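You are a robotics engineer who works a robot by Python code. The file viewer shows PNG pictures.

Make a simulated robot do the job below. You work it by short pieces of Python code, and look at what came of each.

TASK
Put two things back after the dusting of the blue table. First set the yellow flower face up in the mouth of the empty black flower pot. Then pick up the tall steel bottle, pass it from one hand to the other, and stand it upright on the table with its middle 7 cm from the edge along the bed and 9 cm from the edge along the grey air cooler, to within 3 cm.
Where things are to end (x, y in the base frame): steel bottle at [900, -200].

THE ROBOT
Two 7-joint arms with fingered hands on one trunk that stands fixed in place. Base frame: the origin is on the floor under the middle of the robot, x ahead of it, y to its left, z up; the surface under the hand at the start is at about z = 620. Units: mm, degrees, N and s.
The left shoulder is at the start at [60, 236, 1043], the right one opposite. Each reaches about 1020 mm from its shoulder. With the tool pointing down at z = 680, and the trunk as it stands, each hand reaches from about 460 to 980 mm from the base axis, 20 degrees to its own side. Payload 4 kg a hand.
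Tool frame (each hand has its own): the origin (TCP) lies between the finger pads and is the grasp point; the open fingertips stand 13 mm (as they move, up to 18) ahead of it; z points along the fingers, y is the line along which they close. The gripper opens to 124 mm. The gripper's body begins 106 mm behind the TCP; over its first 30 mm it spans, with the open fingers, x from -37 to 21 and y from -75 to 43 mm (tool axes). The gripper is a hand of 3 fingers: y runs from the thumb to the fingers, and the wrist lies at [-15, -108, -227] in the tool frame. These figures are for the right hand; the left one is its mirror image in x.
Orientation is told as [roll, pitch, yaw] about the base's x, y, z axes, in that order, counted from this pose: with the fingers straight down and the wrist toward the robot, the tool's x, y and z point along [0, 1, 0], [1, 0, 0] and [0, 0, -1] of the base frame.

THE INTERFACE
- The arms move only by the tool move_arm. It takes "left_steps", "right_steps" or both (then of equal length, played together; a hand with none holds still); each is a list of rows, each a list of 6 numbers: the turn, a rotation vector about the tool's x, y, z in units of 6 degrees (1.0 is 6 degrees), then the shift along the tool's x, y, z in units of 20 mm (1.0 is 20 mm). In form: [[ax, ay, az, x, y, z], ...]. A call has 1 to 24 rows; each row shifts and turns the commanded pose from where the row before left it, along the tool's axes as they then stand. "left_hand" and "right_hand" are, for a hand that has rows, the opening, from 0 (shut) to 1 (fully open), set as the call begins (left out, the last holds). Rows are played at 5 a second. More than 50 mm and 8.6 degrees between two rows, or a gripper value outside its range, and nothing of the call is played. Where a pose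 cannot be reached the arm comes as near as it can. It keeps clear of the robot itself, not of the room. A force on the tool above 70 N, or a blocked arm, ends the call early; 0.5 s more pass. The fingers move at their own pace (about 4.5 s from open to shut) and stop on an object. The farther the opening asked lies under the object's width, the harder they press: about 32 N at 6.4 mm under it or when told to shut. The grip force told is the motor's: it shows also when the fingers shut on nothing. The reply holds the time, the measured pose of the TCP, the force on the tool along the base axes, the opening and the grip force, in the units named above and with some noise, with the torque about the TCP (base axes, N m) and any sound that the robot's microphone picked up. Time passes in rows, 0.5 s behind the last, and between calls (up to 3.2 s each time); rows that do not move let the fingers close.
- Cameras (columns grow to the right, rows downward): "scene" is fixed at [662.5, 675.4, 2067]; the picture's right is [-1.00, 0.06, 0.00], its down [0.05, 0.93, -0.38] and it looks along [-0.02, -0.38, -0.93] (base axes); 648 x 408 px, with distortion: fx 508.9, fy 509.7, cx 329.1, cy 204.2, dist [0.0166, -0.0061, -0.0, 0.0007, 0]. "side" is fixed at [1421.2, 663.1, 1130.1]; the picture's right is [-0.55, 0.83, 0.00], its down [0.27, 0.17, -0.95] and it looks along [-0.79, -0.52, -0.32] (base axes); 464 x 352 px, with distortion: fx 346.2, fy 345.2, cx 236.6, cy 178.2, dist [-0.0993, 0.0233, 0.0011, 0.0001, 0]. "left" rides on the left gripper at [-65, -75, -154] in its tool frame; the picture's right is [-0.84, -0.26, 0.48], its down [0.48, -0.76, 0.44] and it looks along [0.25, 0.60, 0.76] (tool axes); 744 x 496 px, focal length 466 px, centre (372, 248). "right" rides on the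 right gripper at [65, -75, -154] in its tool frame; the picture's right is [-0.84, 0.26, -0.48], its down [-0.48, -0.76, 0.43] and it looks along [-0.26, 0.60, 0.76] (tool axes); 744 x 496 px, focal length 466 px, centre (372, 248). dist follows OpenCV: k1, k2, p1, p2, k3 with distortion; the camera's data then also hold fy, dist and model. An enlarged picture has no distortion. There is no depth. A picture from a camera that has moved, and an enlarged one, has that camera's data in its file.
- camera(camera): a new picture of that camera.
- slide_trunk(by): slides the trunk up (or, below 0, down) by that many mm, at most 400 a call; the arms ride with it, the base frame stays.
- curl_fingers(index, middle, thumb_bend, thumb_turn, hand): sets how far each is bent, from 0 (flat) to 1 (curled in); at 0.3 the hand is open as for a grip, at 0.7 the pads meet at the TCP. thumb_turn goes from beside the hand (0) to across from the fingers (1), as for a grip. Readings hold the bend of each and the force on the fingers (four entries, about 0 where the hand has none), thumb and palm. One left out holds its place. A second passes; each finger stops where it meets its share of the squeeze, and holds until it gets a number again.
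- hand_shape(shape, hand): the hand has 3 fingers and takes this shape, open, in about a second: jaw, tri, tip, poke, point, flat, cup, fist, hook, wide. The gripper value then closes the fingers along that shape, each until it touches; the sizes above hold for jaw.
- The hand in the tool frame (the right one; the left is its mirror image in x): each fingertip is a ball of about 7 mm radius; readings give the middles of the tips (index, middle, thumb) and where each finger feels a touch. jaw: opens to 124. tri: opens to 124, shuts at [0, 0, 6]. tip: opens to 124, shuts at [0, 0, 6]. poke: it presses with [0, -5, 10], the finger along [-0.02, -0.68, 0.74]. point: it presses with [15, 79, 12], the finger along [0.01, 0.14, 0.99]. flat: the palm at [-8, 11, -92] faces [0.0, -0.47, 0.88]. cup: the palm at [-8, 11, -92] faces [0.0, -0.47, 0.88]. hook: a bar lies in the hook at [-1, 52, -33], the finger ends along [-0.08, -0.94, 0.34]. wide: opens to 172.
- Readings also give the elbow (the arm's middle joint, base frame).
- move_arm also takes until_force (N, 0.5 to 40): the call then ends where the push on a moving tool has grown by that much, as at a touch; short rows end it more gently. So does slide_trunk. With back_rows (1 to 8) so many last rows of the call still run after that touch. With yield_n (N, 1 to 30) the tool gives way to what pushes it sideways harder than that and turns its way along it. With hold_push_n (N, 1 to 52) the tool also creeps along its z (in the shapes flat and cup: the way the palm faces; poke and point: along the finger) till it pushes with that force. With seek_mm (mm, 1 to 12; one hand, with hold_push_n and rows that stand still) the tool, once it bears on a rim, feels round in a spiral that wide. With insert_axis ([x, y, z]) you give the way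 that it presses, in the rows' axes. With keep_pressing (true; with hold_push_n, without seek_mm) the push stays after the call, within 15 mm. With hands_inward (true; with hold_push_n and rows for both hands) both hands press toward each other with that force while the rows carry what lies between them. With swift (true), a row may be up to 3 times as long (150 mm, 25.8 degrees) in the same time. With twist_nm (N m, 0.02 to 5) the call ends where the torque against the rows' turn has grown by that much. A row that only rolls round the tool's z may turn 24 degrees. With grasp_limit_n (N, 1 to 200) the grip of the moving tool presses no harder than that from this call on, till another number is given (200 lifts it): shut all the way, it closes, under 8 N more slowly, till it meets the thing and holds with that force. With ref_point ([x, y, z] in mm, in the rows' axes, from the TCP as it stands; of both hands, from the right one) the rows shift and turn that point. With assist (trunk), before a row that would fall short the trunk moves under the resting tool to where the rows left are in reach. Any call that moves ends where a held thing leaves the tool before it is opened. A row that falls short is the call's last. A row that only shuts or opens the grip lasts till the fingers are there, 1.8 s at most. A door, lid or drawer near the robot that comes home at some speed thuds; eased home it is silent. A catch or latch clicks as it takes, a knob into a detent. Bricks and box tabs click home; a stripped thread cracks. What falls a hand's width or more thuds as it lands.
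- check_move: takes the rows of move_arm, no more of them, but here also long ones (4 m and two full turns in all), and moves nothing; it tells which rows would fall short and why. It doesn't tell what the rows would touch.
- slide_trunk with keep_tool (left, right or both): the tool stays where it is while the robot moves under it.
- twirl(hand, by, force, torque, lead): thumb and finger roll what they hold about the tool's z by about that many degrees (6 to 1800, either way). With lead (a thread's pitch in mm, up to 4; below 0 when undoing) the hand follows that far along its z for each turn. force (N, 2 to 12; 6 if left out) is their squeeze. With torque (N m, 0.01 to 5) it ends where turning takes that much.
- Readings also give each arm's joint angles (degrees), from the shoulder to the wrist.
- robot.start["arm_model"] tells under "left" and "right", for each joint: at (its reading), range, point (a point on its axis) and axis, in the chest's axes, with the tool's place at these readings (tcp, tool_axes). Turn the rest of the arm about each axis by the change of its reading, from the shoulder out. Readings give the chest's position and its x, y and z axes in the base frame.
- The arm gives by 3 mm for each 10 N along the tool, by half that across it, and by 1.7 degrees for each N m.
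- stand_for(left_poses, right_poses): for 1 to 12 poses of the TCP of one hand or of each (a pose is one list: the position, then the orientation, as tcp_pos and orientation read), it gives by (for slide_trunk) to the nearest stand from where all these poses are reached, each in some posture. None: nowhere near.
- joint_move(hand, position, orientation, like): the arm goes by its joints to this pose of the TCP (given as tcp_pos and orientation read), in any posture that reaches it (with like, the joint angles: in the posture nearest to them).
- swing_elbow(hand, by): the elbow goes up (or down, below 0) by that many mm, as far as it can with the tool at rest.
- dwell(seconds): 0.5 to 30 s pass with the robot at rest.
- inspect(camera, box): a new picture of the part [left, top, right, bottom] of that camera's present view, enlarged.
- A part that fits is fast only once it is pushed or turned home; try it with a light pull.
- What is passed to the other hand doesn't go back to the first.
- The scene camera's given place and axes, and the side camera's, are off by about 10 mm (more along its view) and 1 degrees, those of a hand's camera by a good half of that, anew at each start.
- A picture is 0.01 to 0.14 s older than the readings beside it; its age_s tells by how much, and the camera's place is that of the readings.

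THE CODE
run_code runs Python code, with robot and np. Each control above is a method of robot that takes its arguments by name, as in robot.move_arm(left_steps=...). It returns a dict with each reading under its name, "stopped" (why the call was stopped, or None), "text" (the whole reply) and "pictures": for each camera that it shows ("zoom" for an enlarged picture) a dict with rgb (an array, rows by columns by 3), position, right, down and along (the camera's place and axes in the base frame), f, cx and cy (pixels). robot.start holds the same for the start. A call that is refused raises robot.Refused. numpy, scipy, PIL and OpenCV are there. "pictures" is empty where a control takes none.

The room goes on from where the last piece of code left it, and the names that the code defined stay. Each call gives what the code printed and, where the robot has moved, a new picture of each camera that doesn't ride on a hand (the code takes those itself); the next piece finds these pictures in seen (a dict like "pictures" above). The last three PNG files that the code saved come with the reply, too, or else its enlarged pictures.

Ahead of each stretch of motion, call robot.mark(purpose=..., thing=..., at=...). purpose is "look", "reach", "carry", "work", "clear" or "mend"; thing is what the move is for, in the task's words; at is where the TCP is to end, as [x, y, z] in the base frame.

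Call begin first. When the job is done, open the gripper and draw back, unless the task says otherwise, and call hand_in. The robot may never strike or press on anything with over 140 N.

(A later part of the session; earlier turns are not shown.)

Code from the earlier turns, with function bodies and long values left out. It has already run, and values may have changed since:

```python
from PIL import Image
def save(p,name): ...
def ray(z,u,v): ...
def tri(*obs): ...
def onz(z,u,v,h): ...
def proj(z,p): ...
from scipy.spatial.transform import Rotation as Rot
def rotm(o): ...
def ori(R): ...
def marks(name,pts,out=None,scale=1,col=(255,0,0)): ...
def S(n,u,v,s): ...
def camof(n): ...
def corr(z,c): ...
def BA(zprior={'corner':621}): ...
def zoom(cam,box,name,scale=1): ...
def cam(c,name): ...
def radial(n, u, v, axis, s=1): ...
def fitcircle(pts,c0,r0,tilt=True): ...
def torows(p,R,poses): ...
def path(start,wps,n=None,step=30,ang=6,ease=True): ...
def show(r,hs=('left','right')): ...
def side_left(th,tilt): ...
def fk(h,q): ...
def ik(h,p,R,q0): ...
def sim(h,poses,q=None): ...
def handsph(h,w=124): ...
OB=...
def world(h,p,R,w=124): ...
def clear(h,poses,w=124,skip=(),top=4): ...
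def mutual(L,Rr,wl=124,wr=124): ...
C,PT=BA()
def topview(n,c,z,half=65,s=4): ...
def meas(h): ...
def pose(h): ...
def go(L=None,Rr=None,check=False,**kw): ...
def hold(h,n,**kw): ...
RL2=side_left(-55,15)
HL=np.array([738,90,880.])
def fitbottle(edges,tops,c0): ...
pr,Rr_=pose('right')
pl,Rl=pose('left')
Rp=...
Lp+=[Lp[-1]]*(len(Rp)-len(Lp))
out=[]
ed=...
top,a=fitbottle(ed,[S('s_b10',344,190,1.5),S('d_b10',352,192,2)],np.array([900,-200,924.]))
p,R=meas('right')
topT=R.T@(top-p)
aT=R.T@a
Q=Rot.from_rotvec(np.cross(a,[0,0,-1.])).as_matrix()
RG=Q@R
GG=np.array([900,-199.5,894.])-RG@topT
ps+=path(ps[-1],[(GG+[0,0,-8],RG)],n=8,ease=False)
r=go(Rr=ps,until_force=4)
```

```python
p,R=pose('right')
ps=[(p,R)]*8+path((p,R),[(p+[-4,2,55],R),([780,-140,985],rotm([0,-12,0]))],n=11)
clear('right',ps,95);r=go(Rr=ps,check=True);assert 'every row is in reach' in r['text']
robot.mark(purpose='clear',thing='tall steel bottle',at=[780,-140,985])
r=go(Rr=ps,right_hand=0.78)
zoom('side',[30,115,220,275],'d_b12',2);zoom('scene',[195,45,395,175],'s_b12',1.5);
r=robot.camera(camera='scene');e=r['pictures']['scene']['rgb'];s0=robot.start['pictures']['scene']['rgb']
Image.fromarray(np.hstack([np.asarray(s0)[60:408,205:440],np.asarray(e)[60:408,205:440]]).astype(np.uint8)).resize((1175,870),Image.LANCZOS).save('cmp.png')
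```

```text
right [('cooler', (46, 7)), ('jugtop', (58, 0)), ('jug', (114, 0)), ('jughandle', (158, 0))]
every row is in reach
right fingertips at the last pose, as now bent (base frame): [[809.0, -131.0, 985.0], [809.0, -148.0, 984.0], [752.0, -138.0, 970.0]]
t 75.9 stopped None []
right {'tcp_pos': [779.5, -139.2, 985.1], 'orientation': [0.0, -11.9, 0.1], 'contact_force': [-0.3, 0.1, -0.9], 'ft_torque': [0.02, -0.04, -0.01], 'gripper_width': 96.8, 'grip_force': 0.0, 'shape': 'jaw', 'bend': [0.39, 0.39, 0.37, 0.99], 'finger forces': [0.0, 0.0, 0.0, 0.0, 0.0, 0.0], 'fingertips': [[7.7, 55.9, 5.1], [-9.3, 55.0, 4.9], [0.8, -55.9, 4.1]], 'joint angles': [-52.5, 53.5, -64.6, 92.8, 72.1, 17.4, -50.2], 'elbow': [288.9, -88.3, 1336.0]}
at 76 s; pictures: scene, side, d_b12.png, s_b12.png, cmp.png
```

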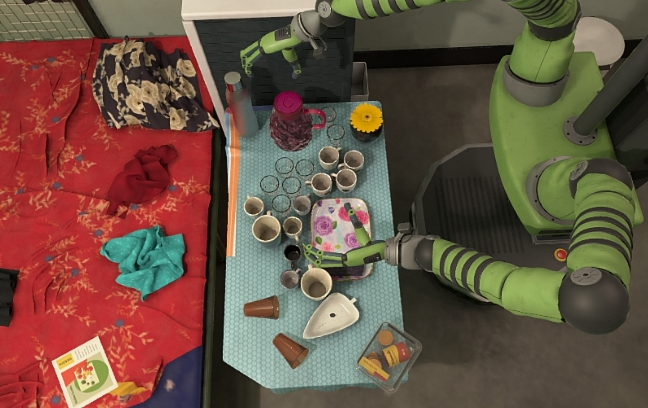

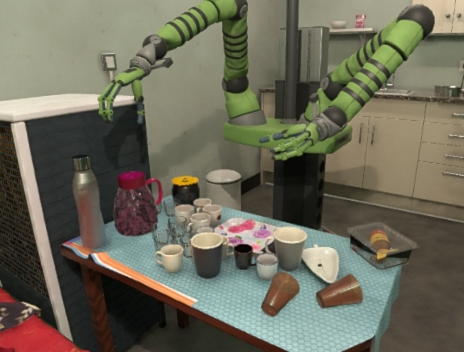

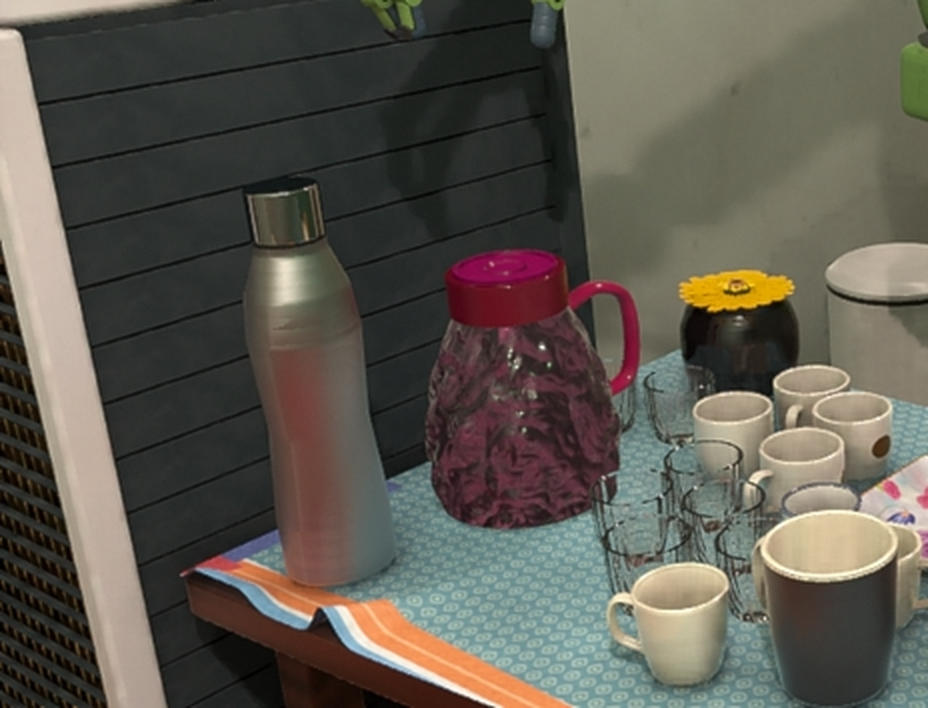

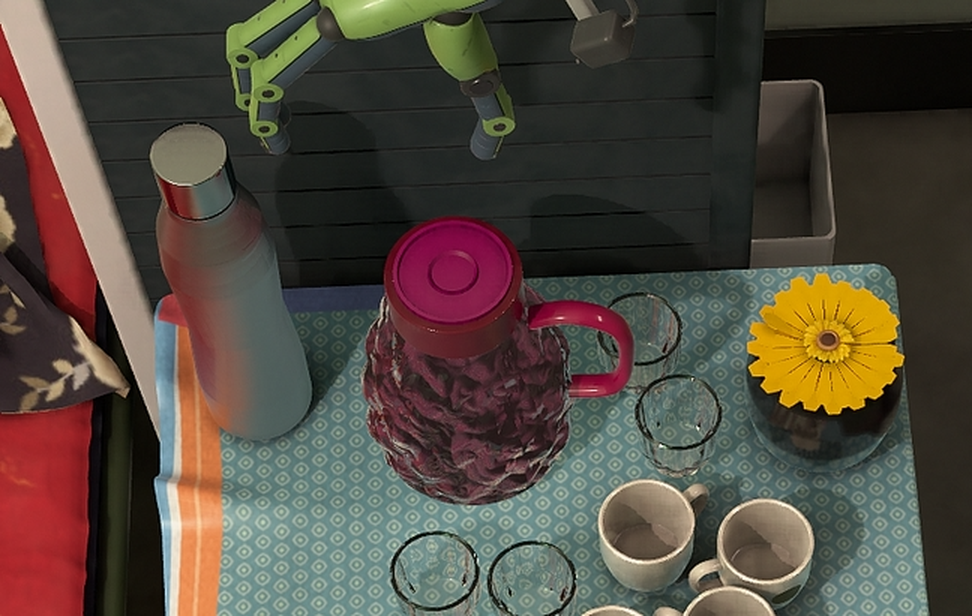

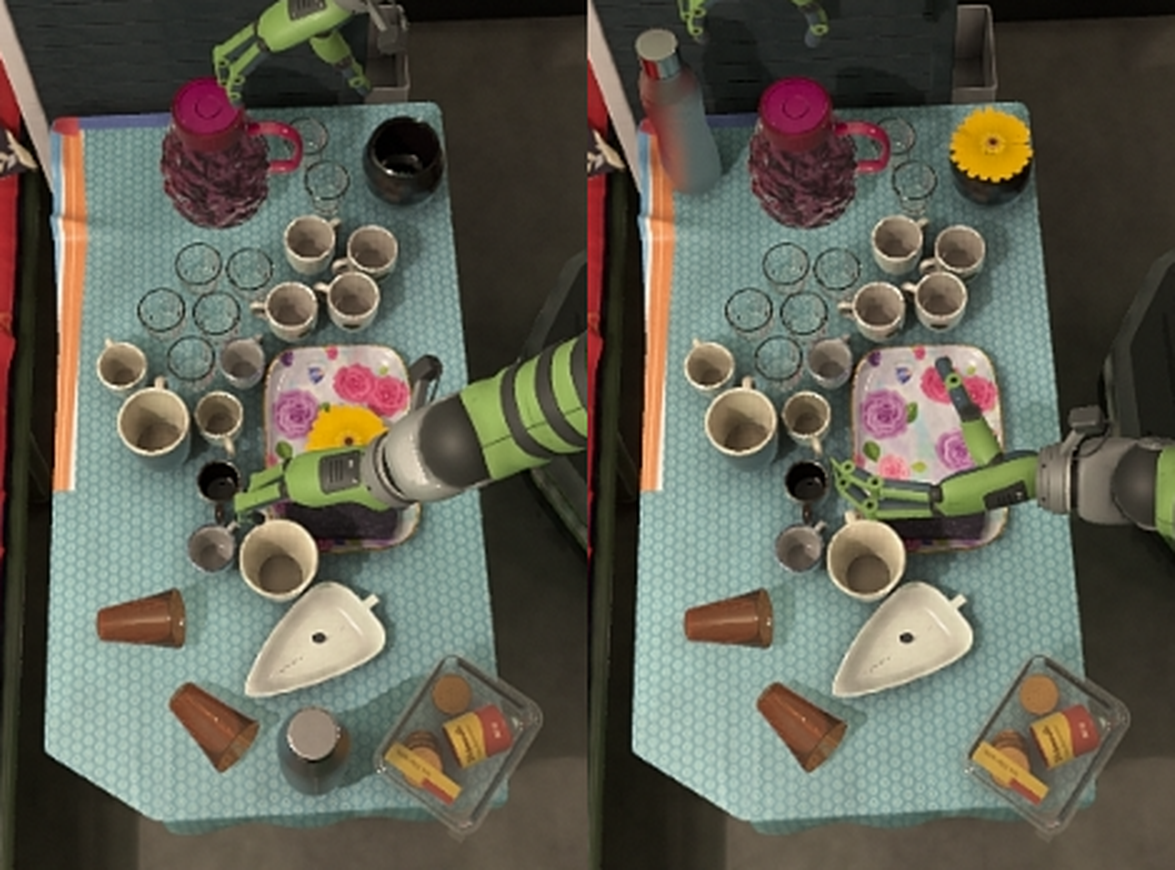

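```python
print('cap',tri(S('s_b12',188,154,1.5),S('d_b12',281,184,2)))
ed=[S('d_b12',u,v,2) for u,v in [(244,310),(358,300),(264,410),(368,400),(279,525),(392,510)]]+[S('s_b12',u,v,1.5) for u,v in [(158,250),(272,235),(206,390),(309,372)]]
fitbottle(ed,[S('s_b12',188,154,1.5),S('d_b12',281,184,2)],np.array([900,-200,894.]))
print('edges',onz(*S('s_b12',156,380,1.5),620),onz(*S('d_b12',187,580,2),618),onz(*S('s_b12',330,286,1.5),620))
print('flower',tri(S('s_b12',828,340,1.5),S('d_b12',736,284,2)),PT['pot'].round())
```

```text
cap (array([ 900.7, -197.4,  895.7]), [0.2, 0.2])
[ 901.2 -196.7  896.4] [-0.005 -0.007 -1.   ] tilt 0.5 base [ 899.7 -198.7  622.4] [ 0.9  1.4 -0.3 -0.8 -0.4  0.3  1.2  0.2 -1.2 -1.2  0.   0.5 -0.4  0.3
 -0.2  0.1  0.2  0.7  0.5]
edges [ 973.6 -215.8  620. ] [ 969.  -275.5  618. ] [ 854.3 -286.1  620. ]
flower (array([ 520.6, -160.3,  724.3]), [0.0, 0.0]) [ 520. -159.  717.]
at 76 s; pictures: none, as the robot has not moved
```

Request:
hand_in()

```text
Handed in.
```

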